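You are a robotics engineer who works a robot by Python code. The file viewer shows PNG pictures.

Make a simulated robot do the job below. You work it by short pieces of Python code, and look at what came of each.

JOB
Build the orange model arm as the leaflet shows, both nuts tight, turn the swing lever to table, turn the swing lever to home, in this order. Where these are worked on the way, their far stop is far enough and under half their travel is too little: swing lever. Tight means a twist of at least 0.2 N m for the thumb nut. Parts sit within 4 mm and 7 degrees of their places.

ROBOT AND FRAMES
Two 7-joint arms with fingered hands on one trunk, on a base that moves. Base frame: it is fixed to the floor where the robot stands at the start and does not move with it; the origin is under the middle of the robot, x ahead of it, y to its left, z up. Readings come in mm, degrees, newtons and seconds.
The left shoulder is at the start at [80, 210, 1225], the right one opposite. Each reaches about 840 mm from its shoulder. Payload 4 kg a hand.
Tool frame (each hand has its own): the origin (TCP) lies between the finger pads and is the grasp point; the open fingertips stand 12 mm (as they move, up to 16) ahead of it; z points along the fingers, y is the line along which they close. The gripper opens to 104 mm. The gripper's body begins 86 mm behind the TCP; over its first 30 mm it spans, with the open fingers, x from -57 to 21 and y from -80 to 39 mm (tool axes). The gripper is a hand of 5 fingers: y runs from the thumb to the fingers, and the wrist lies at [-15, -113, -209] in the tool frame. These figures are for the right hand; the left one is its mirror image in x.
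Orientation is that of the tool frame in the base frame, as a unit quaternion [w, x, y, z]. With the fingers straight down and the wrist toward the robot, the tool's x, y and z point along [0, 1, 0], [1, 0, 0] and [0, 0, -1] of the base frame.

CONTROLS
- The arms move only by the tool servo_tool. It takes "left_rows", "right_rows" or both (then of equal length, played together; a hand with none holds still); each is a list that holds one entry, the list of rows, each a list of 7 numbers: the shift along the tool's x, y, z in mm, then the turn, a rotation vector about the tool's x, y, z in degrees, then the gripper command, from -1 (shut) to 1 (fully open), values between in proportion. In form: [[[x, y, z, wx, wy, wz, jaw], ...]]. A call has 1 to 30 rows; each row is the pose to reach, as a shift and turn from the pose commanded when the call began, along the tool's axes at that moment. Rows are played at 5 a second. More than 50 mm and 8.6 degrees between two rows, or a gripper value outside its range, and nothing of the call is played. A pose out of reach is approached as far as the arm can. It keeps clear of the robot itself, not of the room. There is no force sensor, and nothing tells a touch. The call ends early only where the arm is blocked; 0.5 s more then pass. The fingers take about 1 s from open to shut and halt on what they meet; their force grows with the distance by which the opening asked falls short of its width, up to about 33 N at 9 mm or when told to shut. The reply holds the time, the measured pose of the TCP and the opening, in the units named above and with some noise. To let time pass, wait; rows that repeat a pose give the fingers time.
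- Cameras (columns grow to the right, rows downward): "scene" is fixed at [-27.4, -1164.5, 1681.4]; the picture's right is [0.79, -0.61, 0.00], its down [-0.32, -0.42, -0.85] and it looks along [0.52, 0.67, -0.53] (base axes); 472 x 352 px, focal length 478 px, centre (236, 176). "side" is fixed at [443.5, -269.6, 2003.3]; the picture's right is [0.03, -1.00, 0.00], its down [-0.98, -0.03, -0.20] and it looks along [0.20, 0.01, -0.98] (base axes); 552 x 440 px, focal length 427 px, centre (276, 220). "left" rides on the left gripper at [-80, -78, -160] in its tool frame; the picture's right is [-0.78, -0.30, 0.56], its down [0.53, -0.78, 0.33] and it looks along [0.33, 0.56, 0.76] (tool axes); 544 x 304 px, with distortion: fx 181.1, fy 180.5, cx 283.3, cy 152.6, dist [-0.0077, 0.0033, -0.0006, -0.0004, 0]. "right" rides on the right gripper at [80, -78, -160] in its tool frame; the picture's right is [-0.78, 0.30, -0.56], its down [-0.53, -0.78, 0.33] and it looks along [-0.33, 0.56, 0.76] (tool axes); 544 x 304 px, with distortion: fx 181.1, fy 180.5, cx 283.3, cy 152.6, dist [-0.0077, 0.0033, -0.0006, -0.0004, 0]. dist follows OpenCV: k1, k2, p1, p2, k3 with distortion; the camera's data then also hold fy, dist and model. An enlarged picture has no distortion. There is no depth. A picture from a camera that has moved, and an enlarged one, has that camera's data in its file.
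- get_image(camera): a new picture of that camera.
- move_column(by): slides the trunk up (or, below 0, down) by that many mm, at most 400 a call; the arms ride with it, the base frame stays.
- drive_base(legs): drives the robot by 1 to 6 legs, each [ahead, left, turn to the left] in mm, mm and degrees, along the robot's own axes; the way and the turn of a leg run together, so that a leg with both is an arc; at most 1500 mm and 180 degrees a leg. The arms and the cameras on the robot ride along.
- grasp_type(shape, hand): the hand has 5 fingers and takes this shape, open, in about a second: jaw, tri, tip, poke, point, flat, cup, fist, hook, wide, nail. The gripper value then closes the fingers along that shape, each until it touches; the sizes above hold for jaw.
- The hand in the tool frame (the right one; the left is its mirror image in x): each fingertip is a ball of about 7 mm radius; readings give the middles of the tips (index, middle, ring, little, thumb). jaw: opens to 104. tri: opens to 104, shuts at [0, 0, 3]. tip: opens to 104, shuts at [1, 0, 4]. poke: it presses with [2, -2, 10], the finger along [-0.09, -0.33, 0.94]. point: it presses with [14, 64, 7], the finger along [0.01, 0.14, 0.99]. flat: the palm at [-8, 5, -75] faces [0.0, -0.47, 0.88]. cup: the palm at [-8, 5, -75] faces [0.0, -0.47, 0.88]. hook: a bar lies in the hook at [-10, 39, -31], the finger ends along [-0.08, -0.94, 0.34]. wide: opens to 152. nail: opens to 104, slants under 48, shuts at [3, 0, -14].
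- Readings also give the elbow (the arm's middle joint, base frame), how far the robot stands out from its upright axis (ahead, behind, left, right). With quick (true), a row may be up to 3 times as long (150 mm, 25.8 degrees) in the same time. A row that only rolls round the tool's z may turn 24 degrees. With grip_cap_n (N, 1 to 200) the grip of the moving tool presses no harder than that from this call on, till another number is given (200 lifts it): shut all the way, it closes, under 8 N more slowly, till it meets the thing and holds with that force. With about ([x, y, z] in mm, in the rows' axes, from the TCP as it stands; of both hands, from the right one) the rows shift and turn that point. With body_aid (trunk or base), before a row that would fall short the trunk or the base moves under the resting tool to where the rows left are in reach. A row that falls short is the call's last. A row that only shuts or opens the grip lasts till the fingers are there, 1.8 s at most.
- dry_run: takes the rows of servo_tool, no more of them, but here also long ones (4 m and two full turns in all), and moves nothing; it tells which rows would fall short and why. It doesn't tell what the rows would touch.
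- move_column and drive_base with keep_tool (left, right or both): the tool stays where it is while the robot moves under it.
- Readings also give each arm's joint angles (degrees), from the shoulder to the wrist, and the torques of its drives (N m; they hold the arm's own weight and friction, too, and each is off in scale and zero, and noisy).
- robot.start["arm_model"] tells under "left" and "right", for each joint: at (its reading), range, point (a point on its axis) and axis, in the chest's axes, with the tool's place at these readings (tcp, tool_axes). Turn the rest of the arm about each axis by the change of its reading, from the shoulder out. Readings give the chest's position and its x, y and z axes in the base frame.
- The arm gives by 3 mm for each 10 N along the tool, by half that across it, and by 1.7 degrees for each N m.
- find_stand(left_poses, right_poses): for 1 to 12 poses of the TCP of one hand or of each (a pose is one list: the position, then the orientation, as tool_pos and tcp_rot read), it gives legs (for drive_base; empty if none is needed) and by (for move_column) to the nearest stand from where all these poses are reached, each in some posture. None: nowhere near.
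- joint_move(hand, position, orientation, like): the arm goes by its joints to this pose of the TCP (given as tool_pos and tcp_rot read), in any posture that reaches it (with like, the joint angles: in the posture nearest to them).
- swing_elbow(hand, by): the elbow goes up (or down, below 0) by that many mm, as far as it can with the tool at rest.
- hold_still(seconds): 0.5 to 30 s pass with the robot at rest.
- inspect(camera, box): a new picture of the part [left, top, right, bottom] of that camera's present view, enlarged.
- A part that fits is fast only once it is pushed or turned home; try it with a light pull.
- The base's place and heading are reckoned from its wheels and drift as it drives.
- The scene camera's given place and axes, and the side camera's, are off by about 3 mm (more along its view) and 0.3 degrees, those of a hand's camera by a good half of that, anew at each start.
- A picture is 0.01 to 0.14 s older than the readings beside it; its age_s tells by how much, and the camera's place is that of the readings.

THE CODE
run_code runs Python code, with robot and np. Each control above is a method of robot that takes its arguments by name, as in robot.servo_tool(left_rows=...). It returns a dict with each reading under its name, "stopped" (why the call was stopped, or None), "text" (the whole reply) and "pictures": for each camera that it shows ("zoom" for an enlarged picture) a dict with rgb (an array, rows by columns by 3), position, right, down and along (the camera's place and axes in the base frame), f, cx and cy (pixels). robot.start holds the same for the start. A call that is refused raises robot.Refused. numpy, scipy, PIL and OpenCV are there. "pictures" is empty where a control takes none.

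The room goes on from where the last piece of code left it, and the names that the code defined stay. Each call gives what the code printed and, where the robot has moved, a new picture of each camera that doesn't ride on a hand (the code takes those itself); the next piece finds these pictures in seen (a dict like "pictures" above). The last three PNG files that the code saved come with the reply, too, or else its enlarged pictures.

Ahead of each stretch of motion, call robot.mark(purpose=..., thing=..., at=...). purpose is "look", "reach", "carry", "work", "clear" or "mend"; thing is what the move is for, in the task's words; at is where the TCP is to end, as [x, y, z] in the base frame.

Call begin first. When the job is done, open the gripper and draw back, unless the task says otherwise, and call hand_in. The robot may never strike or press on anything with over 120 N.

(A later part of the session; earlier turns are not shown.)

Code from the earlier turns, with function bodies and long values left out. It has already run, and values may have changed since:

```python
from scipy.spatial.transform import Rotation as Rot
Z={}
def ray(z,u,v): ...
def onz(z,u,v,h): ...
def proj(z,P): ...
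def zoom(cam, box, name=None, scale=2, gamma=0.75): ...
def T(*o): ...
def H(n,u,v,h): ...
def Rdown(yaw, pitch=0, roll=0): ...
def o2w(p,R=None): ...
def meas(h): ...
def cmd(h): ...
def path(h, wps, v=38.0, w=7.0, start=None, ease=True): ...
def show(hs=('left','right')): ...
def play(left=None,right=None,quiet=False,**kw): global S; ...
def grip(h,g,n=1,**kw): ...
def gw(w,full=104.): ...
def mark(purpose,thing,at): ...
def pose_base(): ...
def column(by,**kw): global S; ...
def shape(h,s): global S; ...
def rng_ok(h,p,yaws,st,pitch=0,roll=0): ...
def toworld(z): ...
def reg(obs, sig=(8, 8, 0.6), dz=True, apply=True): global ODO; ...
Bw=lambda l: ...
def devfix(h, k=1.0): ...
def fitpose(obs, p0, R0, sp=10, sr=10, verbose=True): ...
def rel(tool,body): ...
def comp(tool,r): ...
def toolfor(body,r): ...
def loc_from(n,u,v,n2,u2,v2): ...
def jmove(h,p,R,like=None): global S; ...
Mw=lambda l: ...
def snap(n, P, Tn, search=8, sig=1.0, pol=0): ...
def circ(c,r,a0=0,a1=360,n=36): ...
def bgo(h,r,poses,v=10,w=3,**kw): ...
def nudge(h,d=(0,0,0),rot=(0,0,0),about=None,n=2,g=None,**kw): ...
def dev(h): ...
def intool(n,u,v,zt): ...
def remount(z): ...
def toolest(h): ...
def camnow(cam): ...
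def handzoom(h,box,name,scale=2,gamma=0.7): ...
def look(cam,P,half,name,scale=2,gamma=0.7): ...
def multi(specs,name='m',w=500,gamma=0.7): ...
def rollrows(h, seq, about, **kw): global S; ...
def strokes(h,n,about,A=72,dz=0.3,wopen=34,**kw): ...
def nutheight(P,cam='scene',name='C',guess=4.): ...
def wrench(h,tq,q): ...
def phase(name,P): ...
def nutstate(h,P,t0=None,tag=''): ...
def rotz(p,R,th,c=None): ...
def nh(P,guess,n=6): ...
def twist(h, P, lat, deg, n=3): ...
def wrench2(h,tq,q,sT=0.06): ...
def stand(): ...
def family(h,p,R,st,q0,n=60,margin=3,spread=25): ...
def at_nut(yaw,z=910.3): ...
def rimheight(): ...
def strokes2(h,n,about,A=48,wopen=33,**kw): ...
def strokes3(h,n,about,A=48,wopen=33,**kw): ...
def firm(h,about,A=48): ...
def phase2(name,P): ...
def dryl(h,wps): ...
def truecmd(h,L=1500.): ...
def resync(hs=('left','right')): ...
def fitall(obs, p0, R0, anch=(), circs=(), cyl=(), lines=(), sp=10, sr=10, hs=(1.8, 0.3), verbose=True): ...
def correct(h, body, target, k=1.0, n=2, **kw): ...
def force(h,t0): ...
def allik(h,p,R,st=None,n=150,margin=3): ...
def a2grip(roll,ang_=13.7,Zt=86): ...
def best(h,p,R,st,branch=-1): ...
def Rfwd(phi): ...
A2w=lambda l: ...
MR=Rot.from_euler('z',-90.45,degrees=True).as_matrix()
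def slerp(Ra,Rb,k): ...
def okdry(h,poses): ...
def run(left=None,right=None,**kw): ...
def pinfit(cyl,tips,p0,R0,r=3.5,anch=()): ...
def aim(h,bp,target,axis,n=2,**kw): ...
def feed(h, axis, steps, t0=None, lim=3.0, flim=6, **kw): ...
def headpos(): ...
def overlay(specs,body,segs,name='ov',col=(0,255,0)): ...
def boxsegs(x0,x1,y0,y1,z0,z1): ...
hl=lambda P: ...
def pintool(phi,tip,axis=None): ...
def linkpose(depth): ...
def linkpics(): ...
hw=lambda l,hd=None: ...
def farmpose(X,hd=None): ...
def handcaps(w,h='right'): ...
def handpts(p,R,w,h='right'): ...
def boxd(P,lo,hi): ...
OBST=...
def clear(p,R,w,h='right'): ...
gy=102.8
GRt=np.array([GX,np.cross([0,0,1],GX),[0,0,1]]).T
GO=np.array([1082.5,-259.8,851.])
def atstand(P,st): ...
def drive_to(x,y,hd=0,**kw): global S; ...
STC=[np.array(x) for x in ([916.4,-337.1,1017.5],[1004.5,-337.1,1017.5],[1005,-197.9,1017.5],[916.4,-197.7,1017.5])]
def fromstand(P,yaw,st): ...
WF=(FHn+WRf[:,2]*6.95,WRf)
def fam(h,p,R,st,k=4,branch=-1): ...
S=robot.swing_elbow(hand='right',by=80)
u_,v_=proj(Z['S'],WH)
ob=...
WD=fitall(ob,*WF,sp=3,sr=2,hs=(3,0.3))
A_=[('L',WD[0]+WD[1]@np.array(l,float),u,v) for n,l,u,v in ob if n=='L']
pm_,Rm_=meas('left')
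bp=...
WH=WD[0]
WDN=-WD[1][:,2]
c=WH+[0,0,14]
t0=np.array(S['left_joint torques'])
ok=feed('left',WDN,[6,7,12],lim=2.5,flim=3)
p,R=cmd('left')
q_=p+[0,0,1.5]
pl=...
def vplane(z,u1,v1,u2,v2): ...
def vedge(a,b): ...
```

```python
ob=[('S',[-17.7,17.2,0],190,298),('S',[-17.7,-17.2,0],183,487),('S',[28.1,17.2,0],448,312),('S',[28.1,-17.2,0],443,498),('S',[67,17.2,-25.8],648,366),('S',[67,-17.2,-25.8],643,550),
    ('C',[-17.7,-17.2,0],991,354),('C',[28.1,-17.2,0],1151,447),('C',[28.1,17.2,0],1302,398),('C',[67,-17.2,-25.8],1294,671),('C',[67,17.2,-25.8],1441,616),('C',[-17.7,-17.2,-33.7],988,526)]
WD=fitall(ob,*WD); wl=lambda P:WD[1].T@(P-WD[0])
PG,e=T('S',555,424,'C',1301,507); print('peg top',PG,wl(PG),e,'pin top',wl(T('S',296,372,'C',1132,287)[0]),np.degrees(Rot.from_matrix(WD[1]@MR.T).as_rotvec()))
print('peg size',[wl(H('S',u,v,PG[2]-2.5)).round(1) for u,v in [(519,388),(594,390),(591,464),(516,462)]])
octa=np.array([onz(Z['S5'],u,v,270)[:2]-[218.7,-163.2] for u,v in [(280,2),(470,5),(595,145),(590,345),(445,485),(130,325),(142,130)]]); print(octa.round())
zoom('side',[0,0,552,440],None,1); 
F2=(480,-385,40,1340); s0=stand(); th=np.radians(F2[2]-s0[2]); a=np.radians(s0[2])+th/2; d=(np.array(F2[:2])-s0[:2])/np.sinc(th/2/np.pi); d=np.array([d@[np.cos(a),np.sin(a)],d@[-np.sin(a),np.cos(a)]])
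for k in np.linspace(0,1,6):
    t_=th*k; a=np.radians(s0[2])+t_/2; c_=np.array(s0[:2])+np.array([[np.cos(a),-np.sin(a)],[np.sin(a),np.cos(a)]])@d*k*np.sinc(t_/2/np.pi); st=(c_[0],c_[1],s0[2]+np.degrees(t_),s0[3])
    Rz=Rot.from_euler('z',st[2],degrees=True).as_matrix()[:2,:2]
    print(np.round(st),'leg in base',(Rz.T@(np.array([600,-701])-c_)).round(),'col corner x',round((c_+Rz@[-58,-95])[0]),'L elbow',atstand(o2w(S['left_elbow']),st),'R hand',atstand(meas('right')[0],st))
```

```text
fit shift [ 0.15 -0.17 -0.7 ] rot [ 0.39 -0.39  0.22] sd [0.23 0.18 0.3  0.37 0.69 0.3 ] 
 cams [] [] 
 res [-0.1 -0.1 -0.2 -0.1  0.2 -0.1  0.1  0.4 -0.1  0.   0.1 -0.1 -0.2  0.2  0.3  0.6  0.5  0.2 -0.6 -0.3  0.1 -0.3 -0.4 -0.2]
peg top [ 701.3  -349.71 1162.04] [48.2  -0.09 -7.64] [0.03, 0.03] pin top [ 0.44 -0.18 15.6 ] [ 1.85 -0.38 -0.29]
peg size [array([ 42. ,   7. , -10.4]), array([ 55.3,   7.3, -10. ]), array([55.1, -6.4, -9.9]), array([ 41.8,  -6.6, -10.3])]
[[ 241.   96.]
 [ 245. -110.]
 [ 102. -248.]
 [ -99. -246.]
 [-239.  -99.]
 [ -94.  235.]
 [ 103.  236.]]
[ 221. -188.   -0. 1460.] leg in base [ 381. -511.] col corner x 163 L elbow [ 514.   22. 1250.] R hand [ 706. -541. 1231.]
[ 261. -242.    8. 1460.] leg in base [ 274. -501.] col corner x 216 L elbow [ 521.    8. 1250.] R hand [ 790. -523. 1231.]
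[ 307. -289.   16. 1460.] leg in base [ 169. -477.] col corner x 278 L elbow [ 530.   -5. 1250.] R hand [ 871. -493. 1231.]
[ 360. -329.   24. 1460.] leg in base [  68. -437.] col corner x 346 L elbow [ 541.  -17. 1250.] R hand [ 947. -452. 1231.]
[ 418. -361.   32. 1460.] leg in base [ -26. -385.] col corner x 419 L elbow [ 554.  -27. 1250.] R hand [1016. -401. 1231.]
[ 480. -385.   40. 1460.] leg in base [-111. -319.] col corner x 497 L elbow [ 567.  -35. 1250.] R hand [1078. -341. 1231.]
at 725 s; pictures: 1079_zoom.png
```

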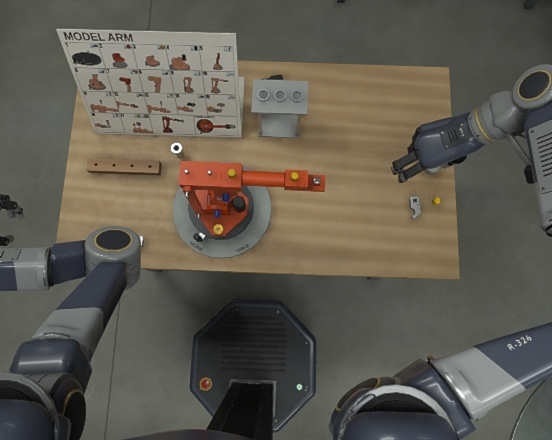

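```python
gpG=GO+GRt@[11,-13.9,13.5]; RG=Rdown(gy,6,5)
mark('reach','gripper block',gpG)
drive_to(472,-380,40); show()
look('right',[1040,-280,900],140,'R0');
for P_ in STC+[GO+[0,0,14.2],GO+GRt@[35.3,13.9,22.5],GO+GRt@[35.3,-13.9,22.5]]: print(proj(Z['R0'],np.array(P_)))
```

```text
None [ 466.6 -383.5   40.5 1459.4]
left at [ 453.12  210.75 1150.1 ] dev [1.61 0.54 1.31] rot [-0.02  0.03 -0.09] w 33.5 q [   5.   47.   76.  103.   -9. -111.  -86.] el [ 556.  -28. 1253.]
right at [1070.62 -329.12 1231.9 ] dev [0.24 0.54 0.04] rot [0.02 0.14 0.08] w 72.9 q [  55.   97. -108.   55.  141.  -92. -110.] el [ 964. -574. 1497.]
[454.63 -51.93]
[475.65 175.23]
[808.52 154.75]
[774.48 -33.51]
[572.54 396.16]
[633.78 339.39]
[652.47 392.3 ]
at 727 s; pictures: scene, side, R0.png
```

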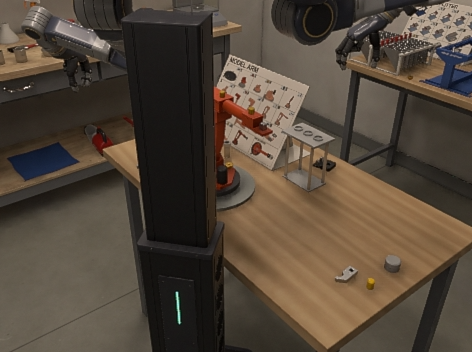

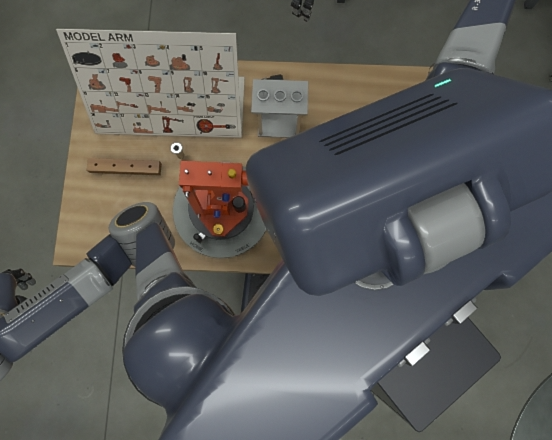

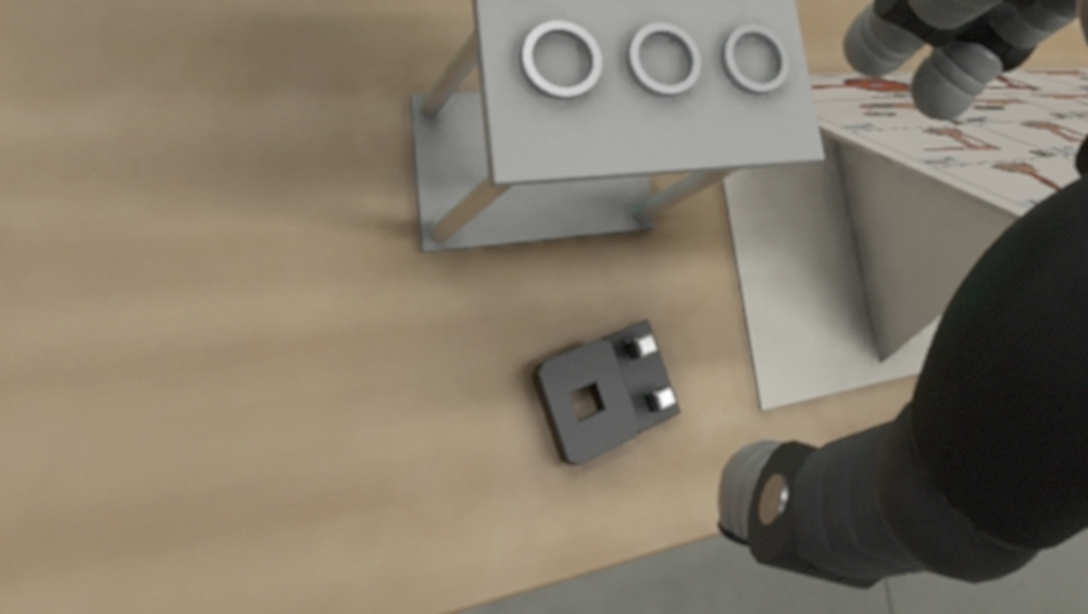

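```python
reg([('R0',GO+[0,0,14.2],587,401),('R0',GO+GRt@[35.3,13.9,22.5],646,345),('R0',GO+GRt@[35.3,-13.9,22.5],665,398),('R0',STC[1],493,182),('R0',STC[2],823,159),('R0',np.array([1107.6,-160.1,852]),762,409)])
print(stand())
column(-120); show()
OBST['model']=([680,-430,1130],[730,-65,1195])
pr=path('right',[(gpG+[8,-35,120],Rdown(118,4,5),gw(78)),(gpG+[2,-4,55],RG,gw(78)),(gpG+[0,0,32],RG,gw(78),18)])
print(len(pr),dryl('right',[(x[0],x[1]) for x in pr]+[(gpG-[0,0,2],RG)]),[clear(x[0],x[1],78)[:2] for x in pr],clear(gpG,RG,78))
```

```text
ODO [-3.03 -6.01 -1.93 -2.16] res mm [-0.3 -0.1  0.4 -0.8  0.4 -0.9  0.2  0.6 -0.2  0.2 -0.9  2.3]
(np.float64(462.2315828445106), np.float64(-384.83611089442456), np.float64(40.06555431414478), 1459.4)
None [481.4, -383.1, 1340.0]
left at [ 450.27  209.01 1030.9 ] dev [-1.21  0.03  2.11] rot [ 0.02 -0.13  0.01] w 33.5 q [   5.   47.   76.  103.   -9. -111.  -86.] el [ 559.  -28. 1132.]
right at [1064.76 -334.95 1113.7 ] dev [-1.67  0.4   1.84] rot [0.07 0.04 0.08] w 72.9 q [  55.   97. -108.   56.  141.  -92. -110.] el [ 964. -571. 1382.]
9 every row is in reach [('stop', 66.8), ('stop', 50.1), ('stop', 46.3), ('stop', 48.8), ('leaf', 53.6), ('leaf', 37.2), ('leaf', 25.7), ('leaf', 21.9), ('leaf', 21.2)] ('leaf', 21.2, 48.5)
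at 729 s; pictures: scene, side
```

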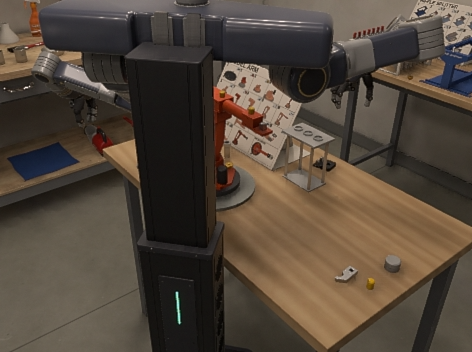

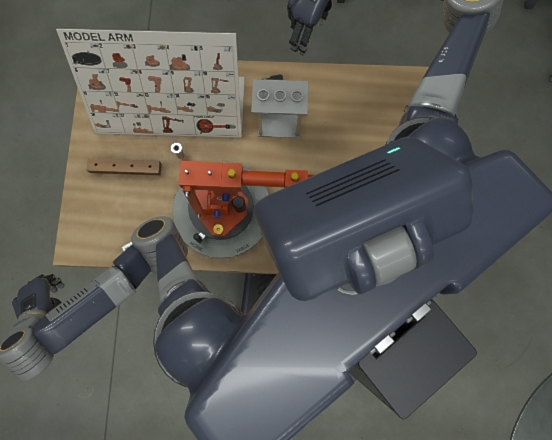

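```python
run(right=pr)
GS=boxsegs(-18.5,19,-25.5,25.5,0,14.2)+boxsegs(19,45.5,-24,24,0,6)+boxsegs(30.3,40.3,8.9,18.9,6,22.5)+boxsegs(30.3,40.3,-18.9,-8.9,6,22.5)+boxsegs(-7,7,-7,7,14.2,14.2)
c=GO+GRt@[12,0,15]
multi([('right',c,55,'R'),('side',c+[0,-40,80],130,'S'),('scene',c+[0,-20,30],90,'C')],w=620,name='m'); overlay(['R'],(GO,GRt),GS)
print(proj(Z['R'],GO+[0,0,14.2]),proj(Z['R'],GO+GRt@[35.3,13.9,22.5]),proj(Z['R'],GO+GRt@[35.3,-13.9,22.5]),S['right_fingertips'])
```

```text
right at [1093.52 -244.87  897.1 ] dev [-0.1   1.13  0.6 ] rot [0.19 0.14 0.09] w 77.7 q [  44.   66. -102.   33.  135.  -62.  -93.] el [ 951. -516. 1222.]
[284.62 371.4 ] [303.8  153.01] [431.37 224.55] [[8.8, 45.7, 3.6], [-8.3, 45.6, 3.4], [-24.2, -6.6, -55.7], [-35.9, -8.4, -62.2], [-0.3, -46.3, 2.8]]
at 732 s; pictures: scene, side, m.png, ov.png
```

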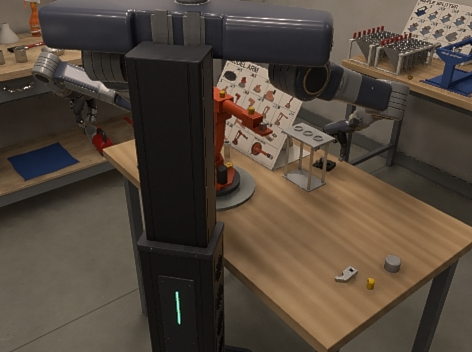

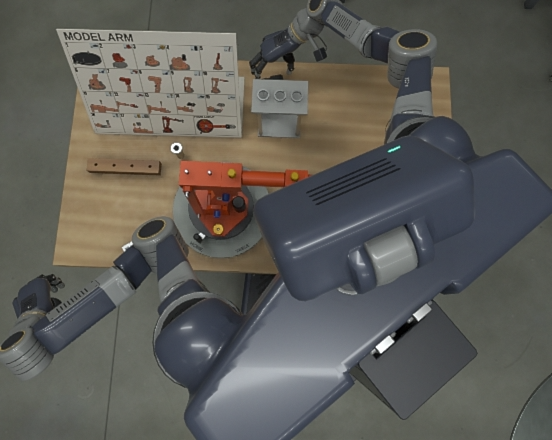

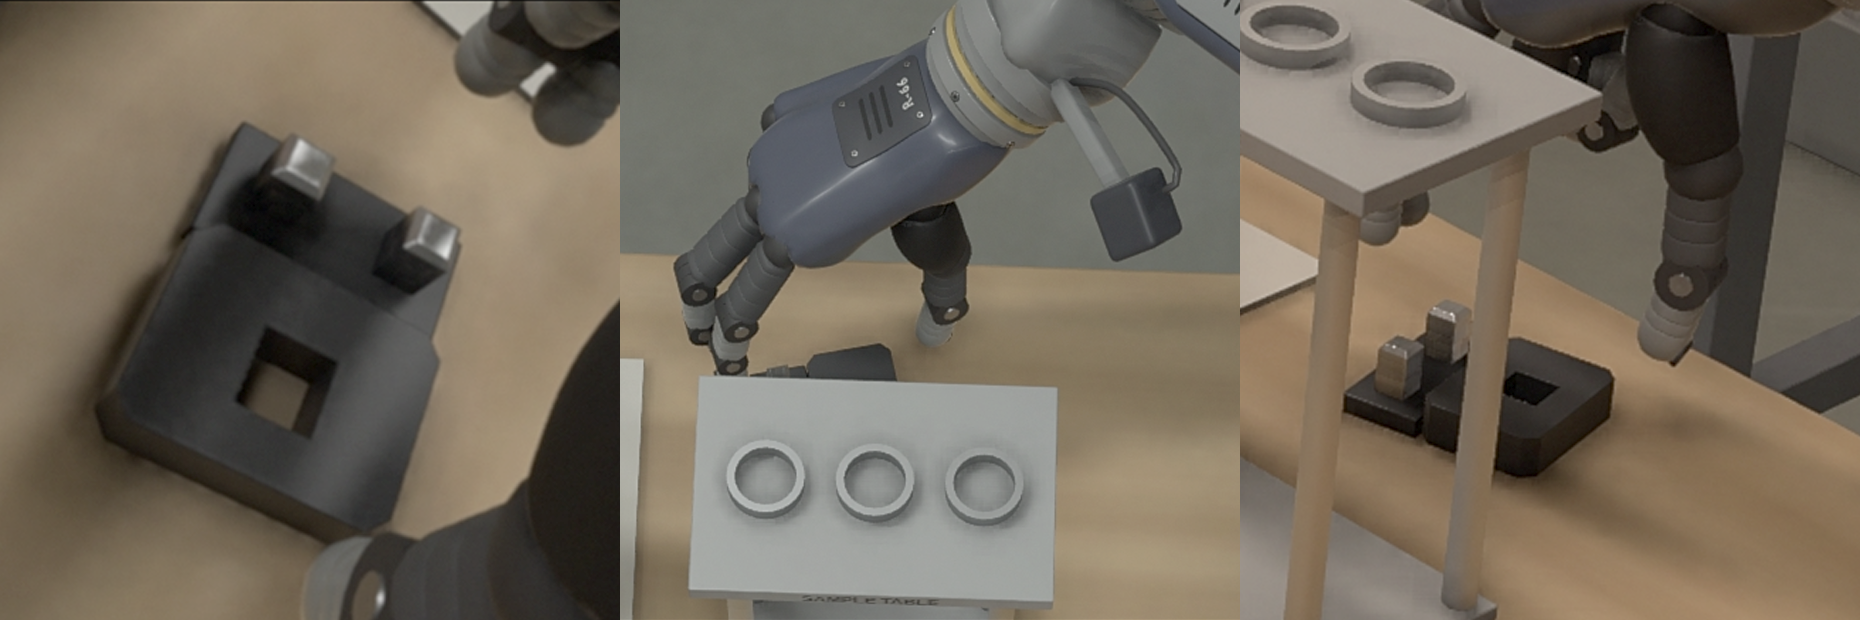

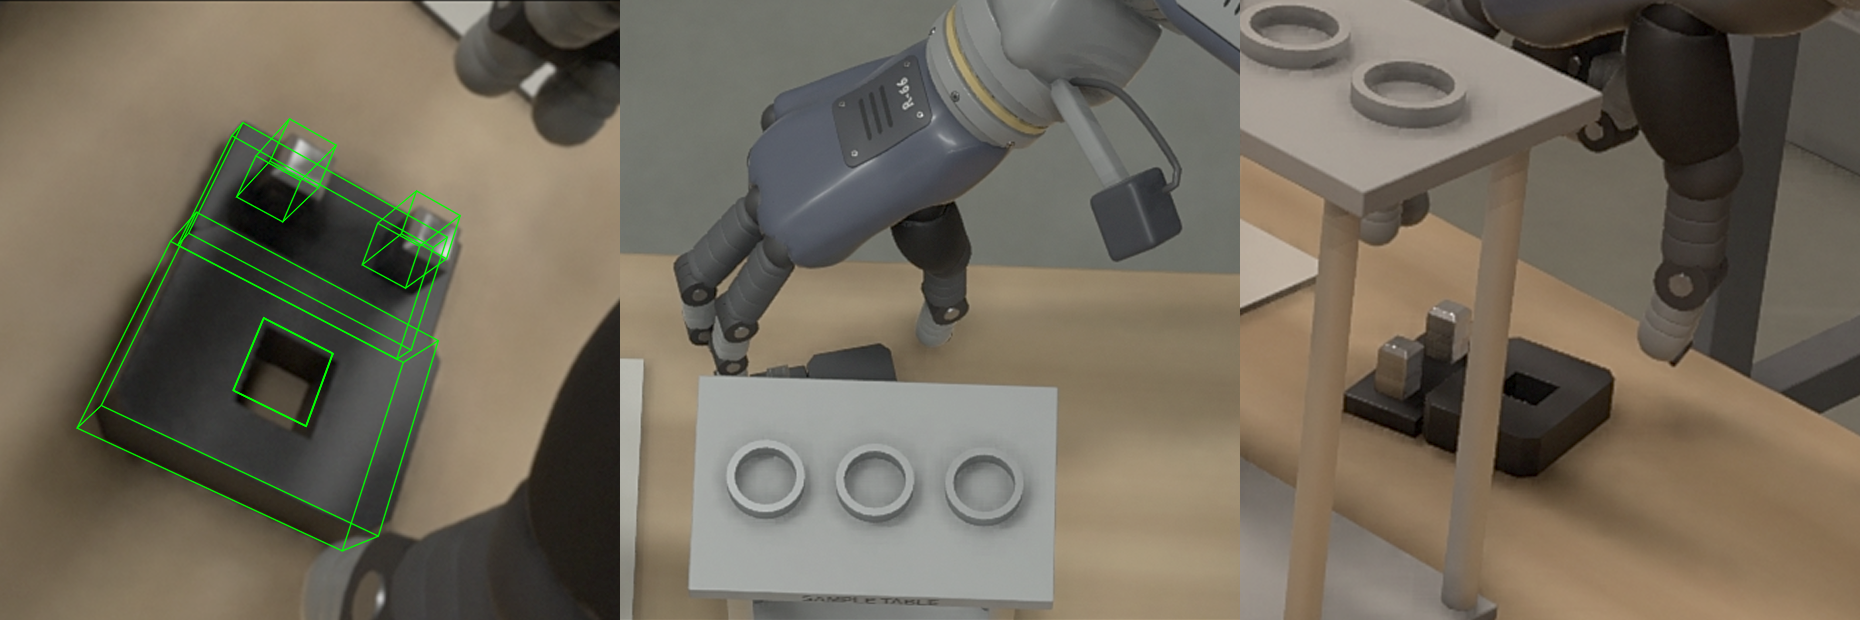

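```python
pm_,Rm_=meas('right'); th_,e=T('S',935,328,'C',1665,335); kin=pm_+Rm_@S['right_fingertips'][4]; print(th_,e,kin,th_-kin)
gpG=GO+GRt@[11,-13.9,14.3]
run(right=path('right',[(gpG,RG,gw(72),9)]))
multi([('right',c,55,'R'),('side',c,60,'S'),('scene',c,60,'C')],w=620,name='m')
```

```text
[1104.8  -291.28  889.48] [0.33, 0.33] [1103.76 -289.43  889.29] [ 1.05 -1.85  0.2 ]
right at [1093.69 -245.77  866.6 ] dev [0.07 0.22 1.3 ] rot [0.09 0.02 0.09] w 72.3 q [ 40.  62. -99.  24. 135. -64. -98.] el [ 945. -495. 1204.]
at 734 s; pictures: scene, side, m.png
```

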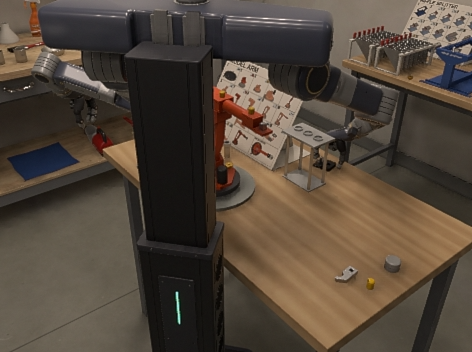

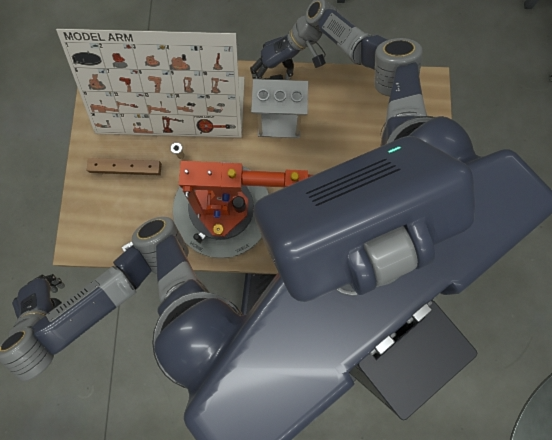

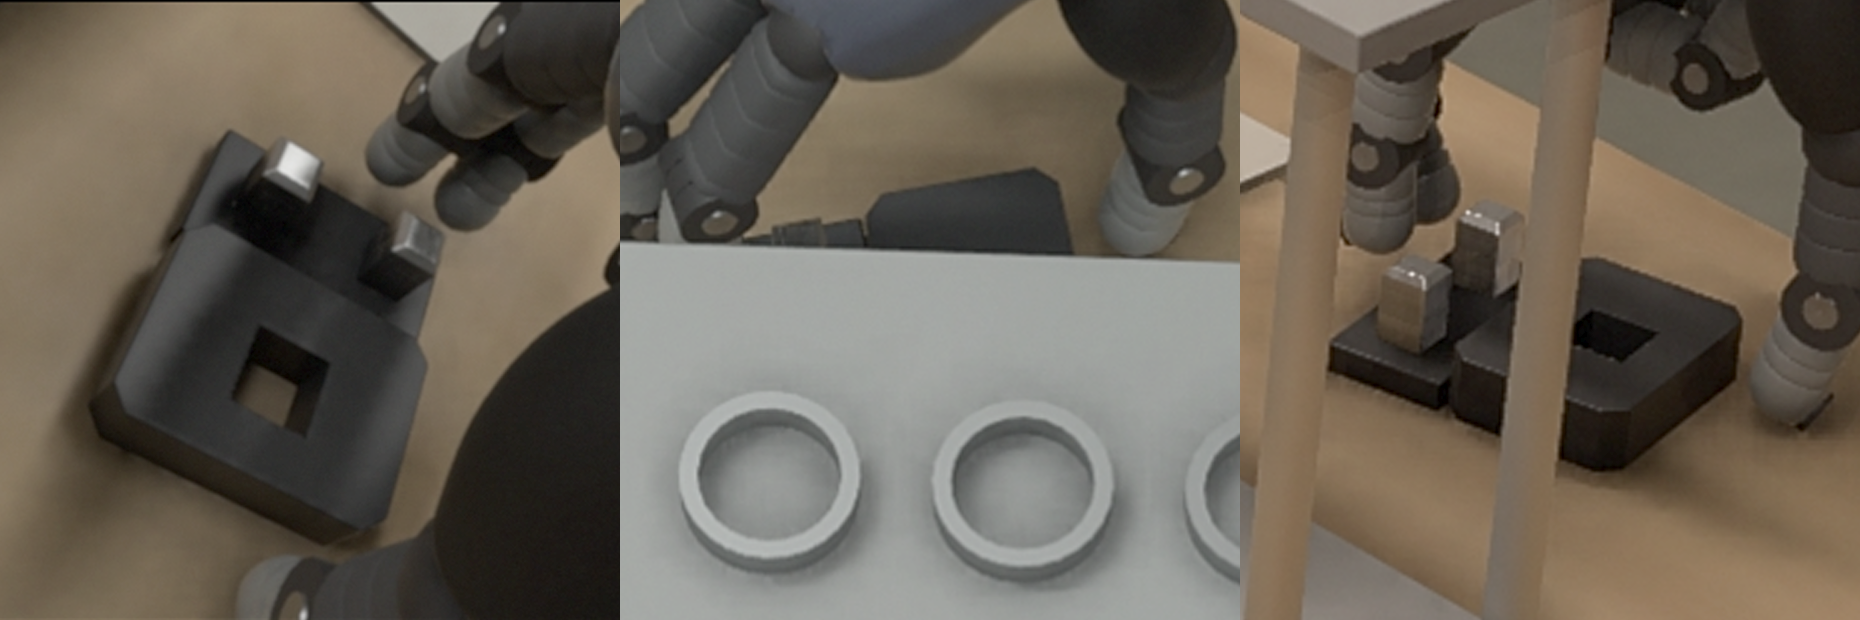

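```python
gl=lambda P:(GRt.T@(P-GO)).round(1)
pm_,Rm_=meas('right'); K_=[pm_+Rm_@np.array(S['right_fingertips'][i]) for i in (0,1,4)]
th_,e=T('S',1140,217,'C',1789,386); d_=th_-K_[2]; print('thumb',gl(th_),e,'kin',[gl(k_) for k_ in K_],'index by scene',gl(H('C',1379,218,K_[0][2]+d_[2])))
grip('right',-1,grip_cap_n=14); print(S['right_fingertips'])
mark('carry','gripper block',[1030,-560,866])
p,R=cmd('right'); run(right=path('right',[(p+[0,-3,22],R,-1,8)])); print(S['right_fingertips'])
c=GO+GRt@[12,0,35]
multi([('right',c,55,'R'),('side',c,60,'S'),('scene',c,60,'C')],w=620,name='m')
```

```text
thumb [-32.6 -15.5   7.7] [0.26, 0.26] kin [array([54.2, -4.7, 17.5]), array([ 53.9, -22.6,  15.4]), array([-32. , -13.6,   8.1])] index by scene [54.7 -7.  17.1]
right at [1093.78 -245.88  866.4 ] dev [0.16 0.12 1.1 ] rot [ 0.18  0.15 -0.02] w 52.5 q [ 40.  62. -99.  24. 135. -64. -98.] el [ 944. -496. 1206.]
[[9.6, 30.2, 3.7], [-9.1, 35.1, 4.5], [-25.2, -6.7, -55.0], [-35.9, -8.4, -62.2], [-0.1, -35.9, 3.6]]
right at [1093.5  -248.17  888.1 ] dev [-0.11  0.83  0.8 ] rot [ 0.18  0.15 -0.02] w 45.5 q [  44.   65. -102.   32.  136.  -62.  -94.] el [ 952. -517. 1219.]
[[8.6, 22.3, 2.9], [-9.3, 35.8, 3.9], [-25.0, -5.8, -65.2], [-37.1, -5.8, -69.5], [0.5, -30.9, 2.2]]
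at 736 s; pictures: scene, side, m.png
```

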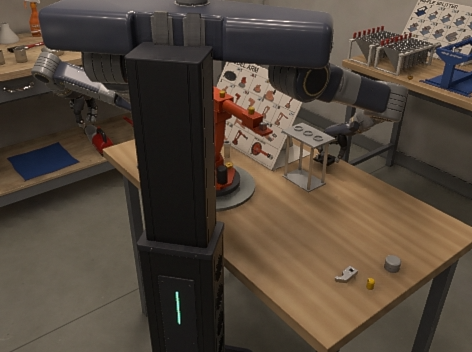

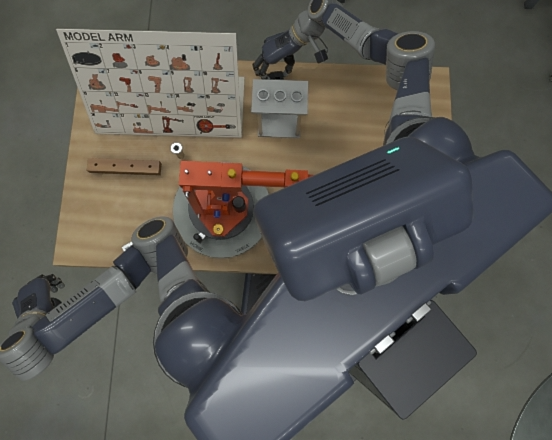

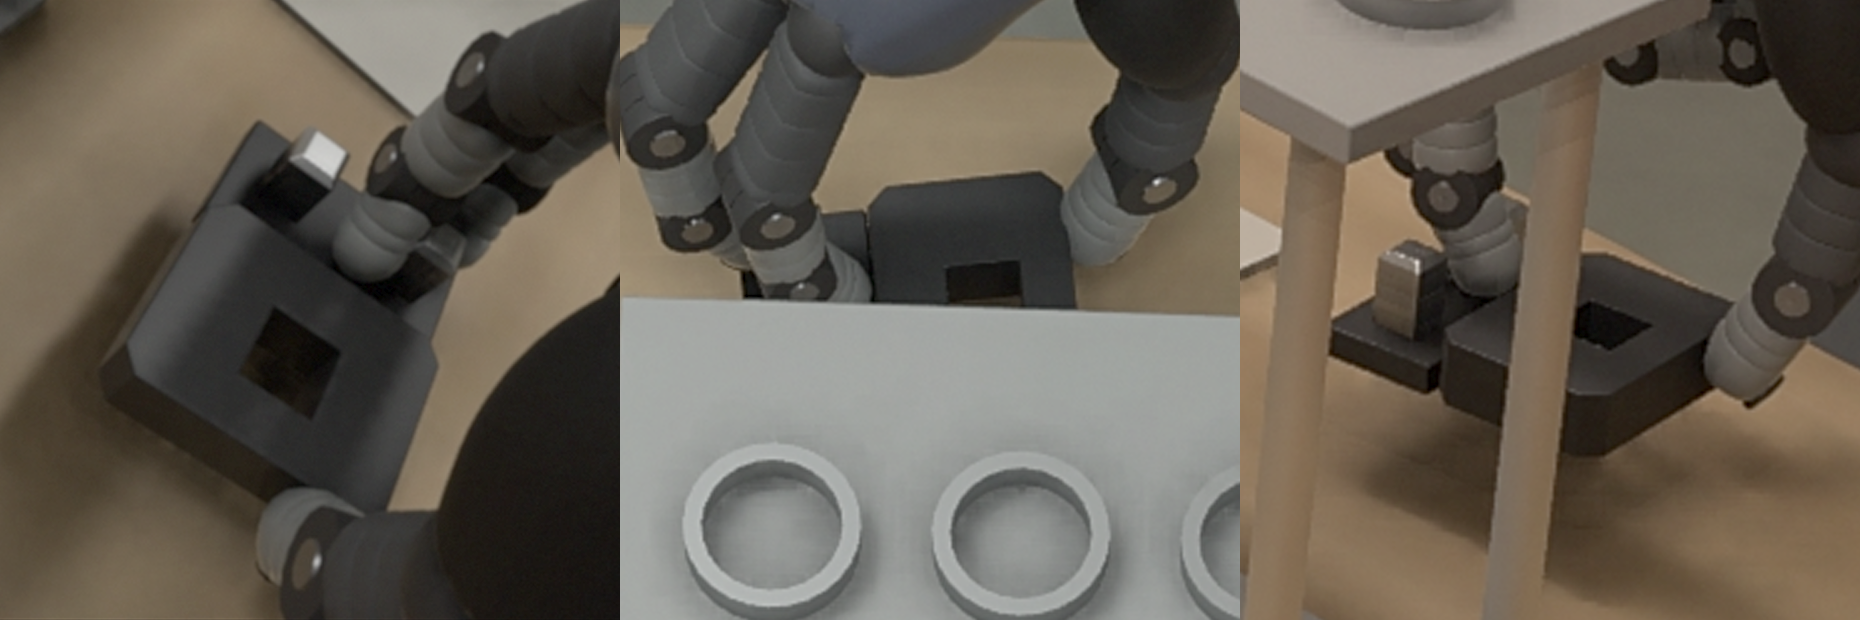

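```python
pm_,Rm_=meas('right')
ob=[('R',[7,7,14.2],275,306),('R',[7,-7,14.2],341,354),('R',[-7,-7,14.2],315,419),('R',[-7,7,14.2],239,366),('R',[35.3,13.9,22.5],320,155),('C',[35.3,13.9,22.5],1411,253),('C',[7,-7,14.2],1583,299),('C',[-7,-7,14.2],1653,323),('C',[-7,7,14.2],1619,349),('S',[15.5,-25.5,14.2],886,186),('S',[-14.4,-25.5,14.2],1038,171),('S',[7,-7,14.2],946,267),('S',[-7,-7,14.2],1021,261)]
bG=fitall(ob,GO+[0,0,21],GRt,hs=(2.5,0.3)); rG=rel((pm_,Rm_),bG); print(bG[0],np.degrees(Rot.from_matrix(bG[1]@GRt.T).as_rotvec()))
G2=(np.array([1010,-560,851.3]),np.eye(3))
tp,tR=toolfor(G2,rG); p,R=cmd('right')
pr=path('right',[(np.array([1092,-330,892.]),R,-1,28),(np.array([1075,-460,892.]),slerp(R,tR,0.35),-1),(tp+[4,6,16],slerp(R,tR,0.97),-1),(tp+[0,0,1.0],tR,-1,7)])
print(len(pr),min(clear(x[0],x[1],60)[1] for x in pr),dryl('right',[(x[0],x[1]) for x in pr[::2]]+[(tp,tR),(tp+[0,0,40],tR),(G2[0]+[0,0,50],Rdown(45)),(G2[0]+[0,0,50],Rdown(90)),(G2[0]+[0,0,11],Rdown(90))]))
run(right=pr); print(S['right_fingertips'])
c=G2[0]+[12,0,10]
multi([('right',c,55,'R'),('side',c,60,'S'),('scene',c,60,'C')],w=620,name='m')
```

```text
fit shift [0.15 1.   0.38] rot [-0.58  0.26 -3.61] sd [0.42 0.43 0.41 1.19 1.14 0.91] 
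 cams ['right'] [ 0.25  0.08 -0.13  0.07 -0.03 -0.11] 
 res [-0.   0.6 -0.1 -0.6 -0.2 -0.1  0.9  1.7 -0.1 -0.4  0.  -0.1  1.5  0.1 -0.2  0.  -1.4  0.   0.6  0.3  0.7 -0.4 -0.3  0.2 -0.9 -0.3]
[1082.65 -258.8   872.38] [-0.58  0.26 -3.61]
21 41.8 every row is in reach
right at [1018.52 -572.32  869.8 ] dev [-0.1  -0.01  1.62] rot [0.07 0.21 0.27] w 46.0 q [ 106.   79. -147.   96.  154.   26.  -53.] el [ 797. -755. 1297.]
[[8.5, 23.1, 3.6], [-9.3, 35.8, 3.9], [-25.3, -4.4, -65.8], [-36.9, -4.6, -71.0], [0.5, -30.9, 2.2]]
at 741 s; pictures: scene, side, m.png
```

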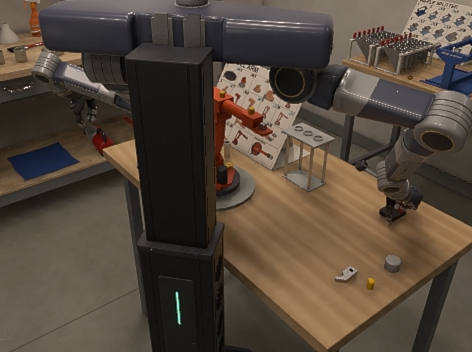

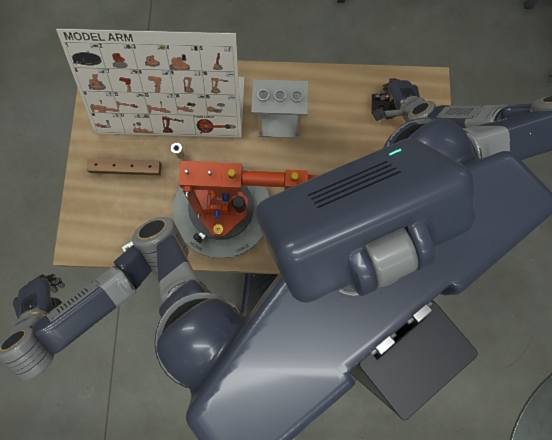

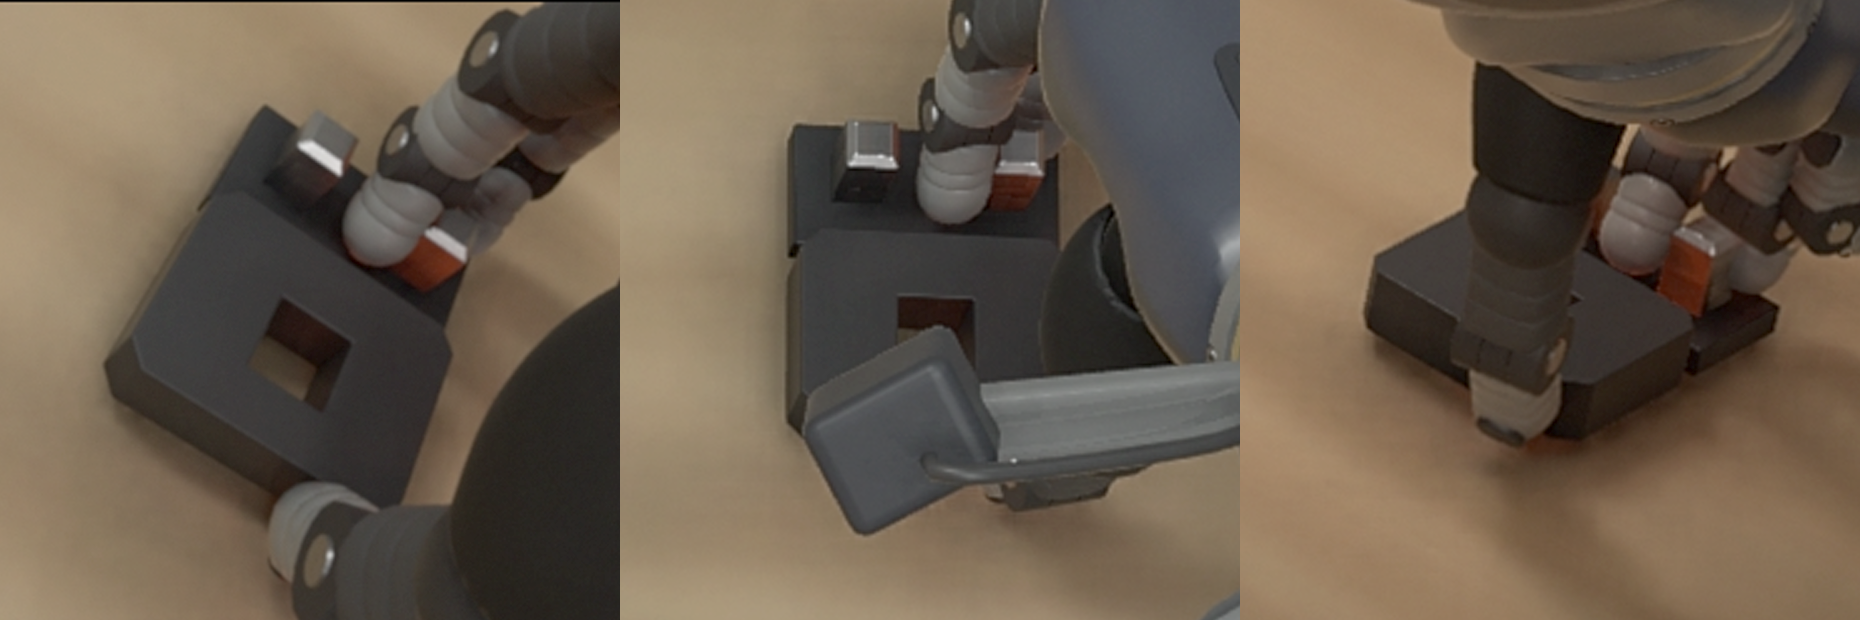

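```python
t0=np.array(S['right_joint torques'])
p,R=cmd('right'); q_=p+[0,0,-2.2]
run(right=[(q_,R,-1),(q_,R,-1),(q_,R,gw(62)),(q_,R,gw(74)),(q_,R,gw(74))],grip_cap_n=24)
multi([('right',c,55,'R'),('side',c,60,'S'),('scene',c,60,'C')],w=620,name='m')
Rk=Rdown(90); gpK=G2[0]+[1,0,10.8]
pr=path('right',[(q_+[0,0,26],R,gw(76),14),(G2[0]+[4,-5,50],slerp(R,Rk,0.45),gw(76)),(gpK+[0,0,30],Rk,gw(72))])
print(len(pr),dryl('right',[(x[0],x[1]) for x in pr]+[(gpK,Rk)]))
```

```text
right at [1018.09 -573.31  867.1 ] dev [-0.54 -0.99  1.12] rot [0.07 0.21 0.36] w 72.5 q [ 106.   78. -147.   95.  154.   26.  -53.] el [ 797. -758. 1296.]
16 every row is in reach
at 743 s; pictures: scene, side, m.png
```

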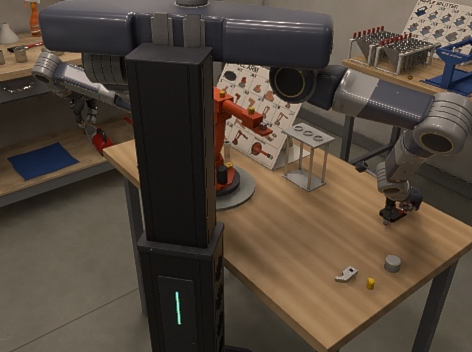

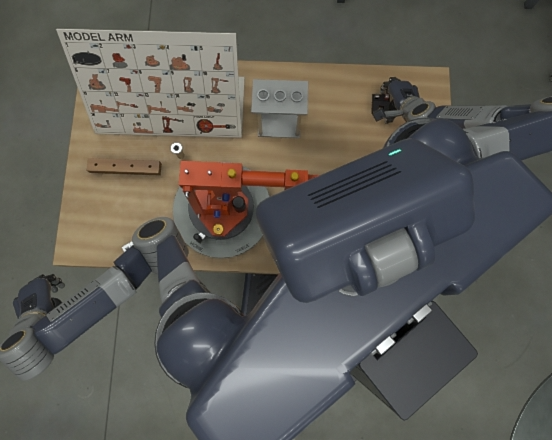

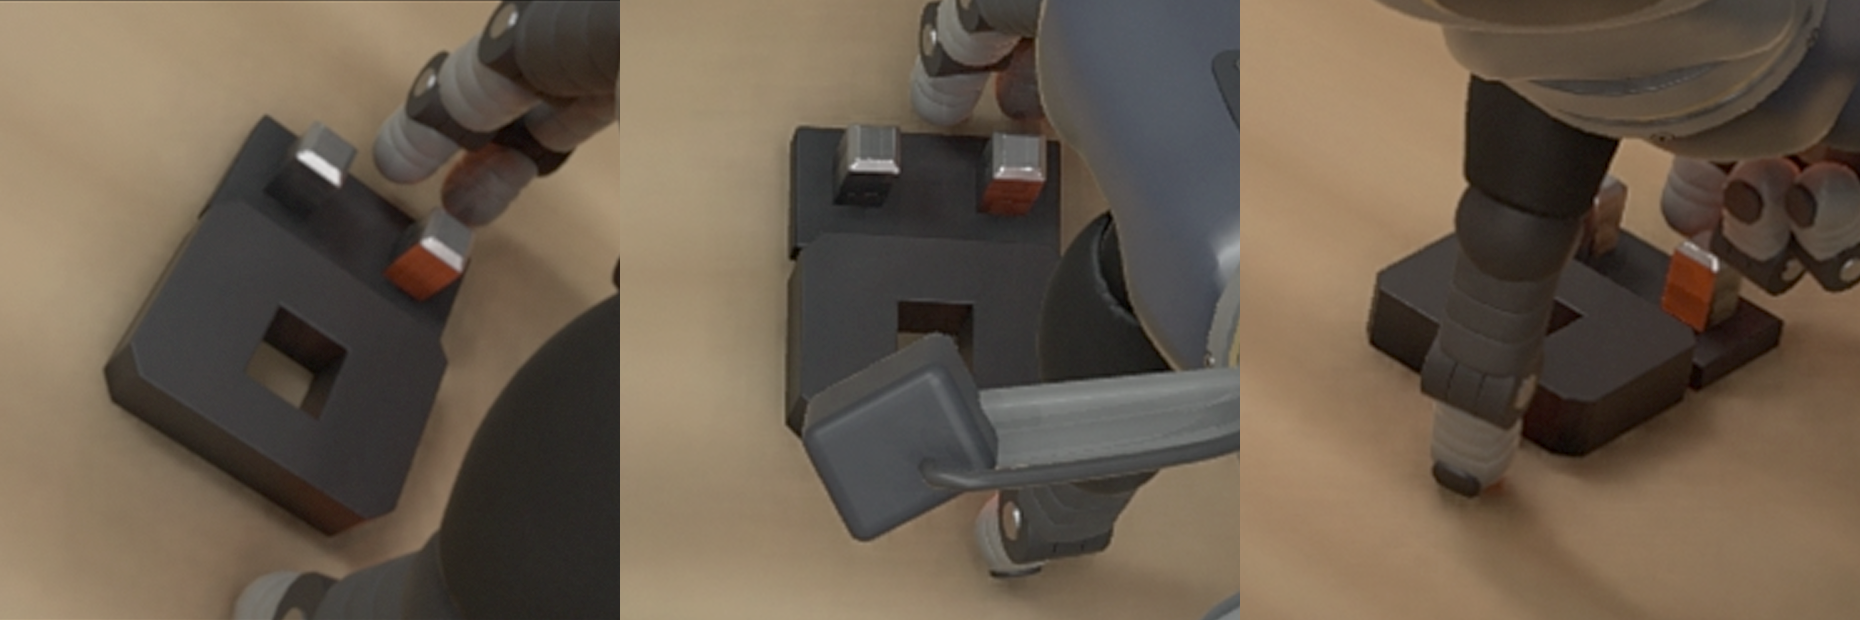

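```python
pa_,pb_=H('S',874,145,873.5),H('S',1020,155,873.5); h1,h2=H('S',898,301,865.2),H('S',974,304,865.2); c1,c2=H('S',797,127,857),H('S',1060,141,857)
gy_=(pa_-pb_)+(c1-c2); gy_/=np.linalg.norm(gy_); GR2=np.array([np.cross(gy_,[0,0,1]),gy_,[0,0,1]]).T; GO2=(h1+h2)/2-GR2[:,0]*7.2; GO2[2]=851
print(GO2,np.degrees(np.arctan2(GR2[1,0],GR2[0,0])),[(GR2.T@(x_-GO2)).round(1) for x_ in (pa_,pb_,h1,h2,c1,c2)])
yk=90+np.degrees(np.arctan2(GR2[1,0],GR2[0,0])); Rk=Rdown(yk); gpK=GO2+GR2@[1,0,10.8]
p,R=cmd('right')
pr=path('right',[(p+[0,0,26],R,gw(76),14),(GO2+[4,-5,50],slerp(R,Rk,0.45),gw(76)),(gpK+[0,0,28],Rk,gw(72))])
mark('reach','gripper block',gpK)
run(right=pr)
multi([('right',c,55,'R'),('side',c,60,'S'),('scene',c,60,'C')],w=620,name='m'); overlay(['R'],(GO2,GR2),GS)
pm_,Rm_=meas('right'); print([proj(Z['C'],pm_+Rm_@np.array(S['right_fingertips'][i])).round() for i in (0,1,4)],[proj(Z['S'],pm_+Rm_@np.array(S['right_fingertips'][i])).round() for i in (0,1,4)])
```

```text
[1014.43 -559.97  851.  ] -1.7973679654704608 [array([34.9, 14.3, 22.5]), array([ 34.6, -13.8,  22.5]), array([ 7. ,  7.3, 14.2]), array([ 7.4, -7.3, 14.2]), array([46.8, 25.7,  6. ]), array([ 47.1, -25.7,   6. ])]
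right at [1015.07 -562.    889.5 ] dev [-0.37 -2.   -0.3 ] rot [ 0.34 -0.01  0.21] w 71.4 q [  89.   87. -145.   69.  -10.   45.   58.] el [ 875. -712. 1338.]
[array([1349.,  133.]), array([1407.,  104.]), array([1750.,  332.])] [array([742., 311.]), array([742., 226.]), array([1203.,  296.])]
at 747 s; pictures: scene, side, m.png, ov.png
```

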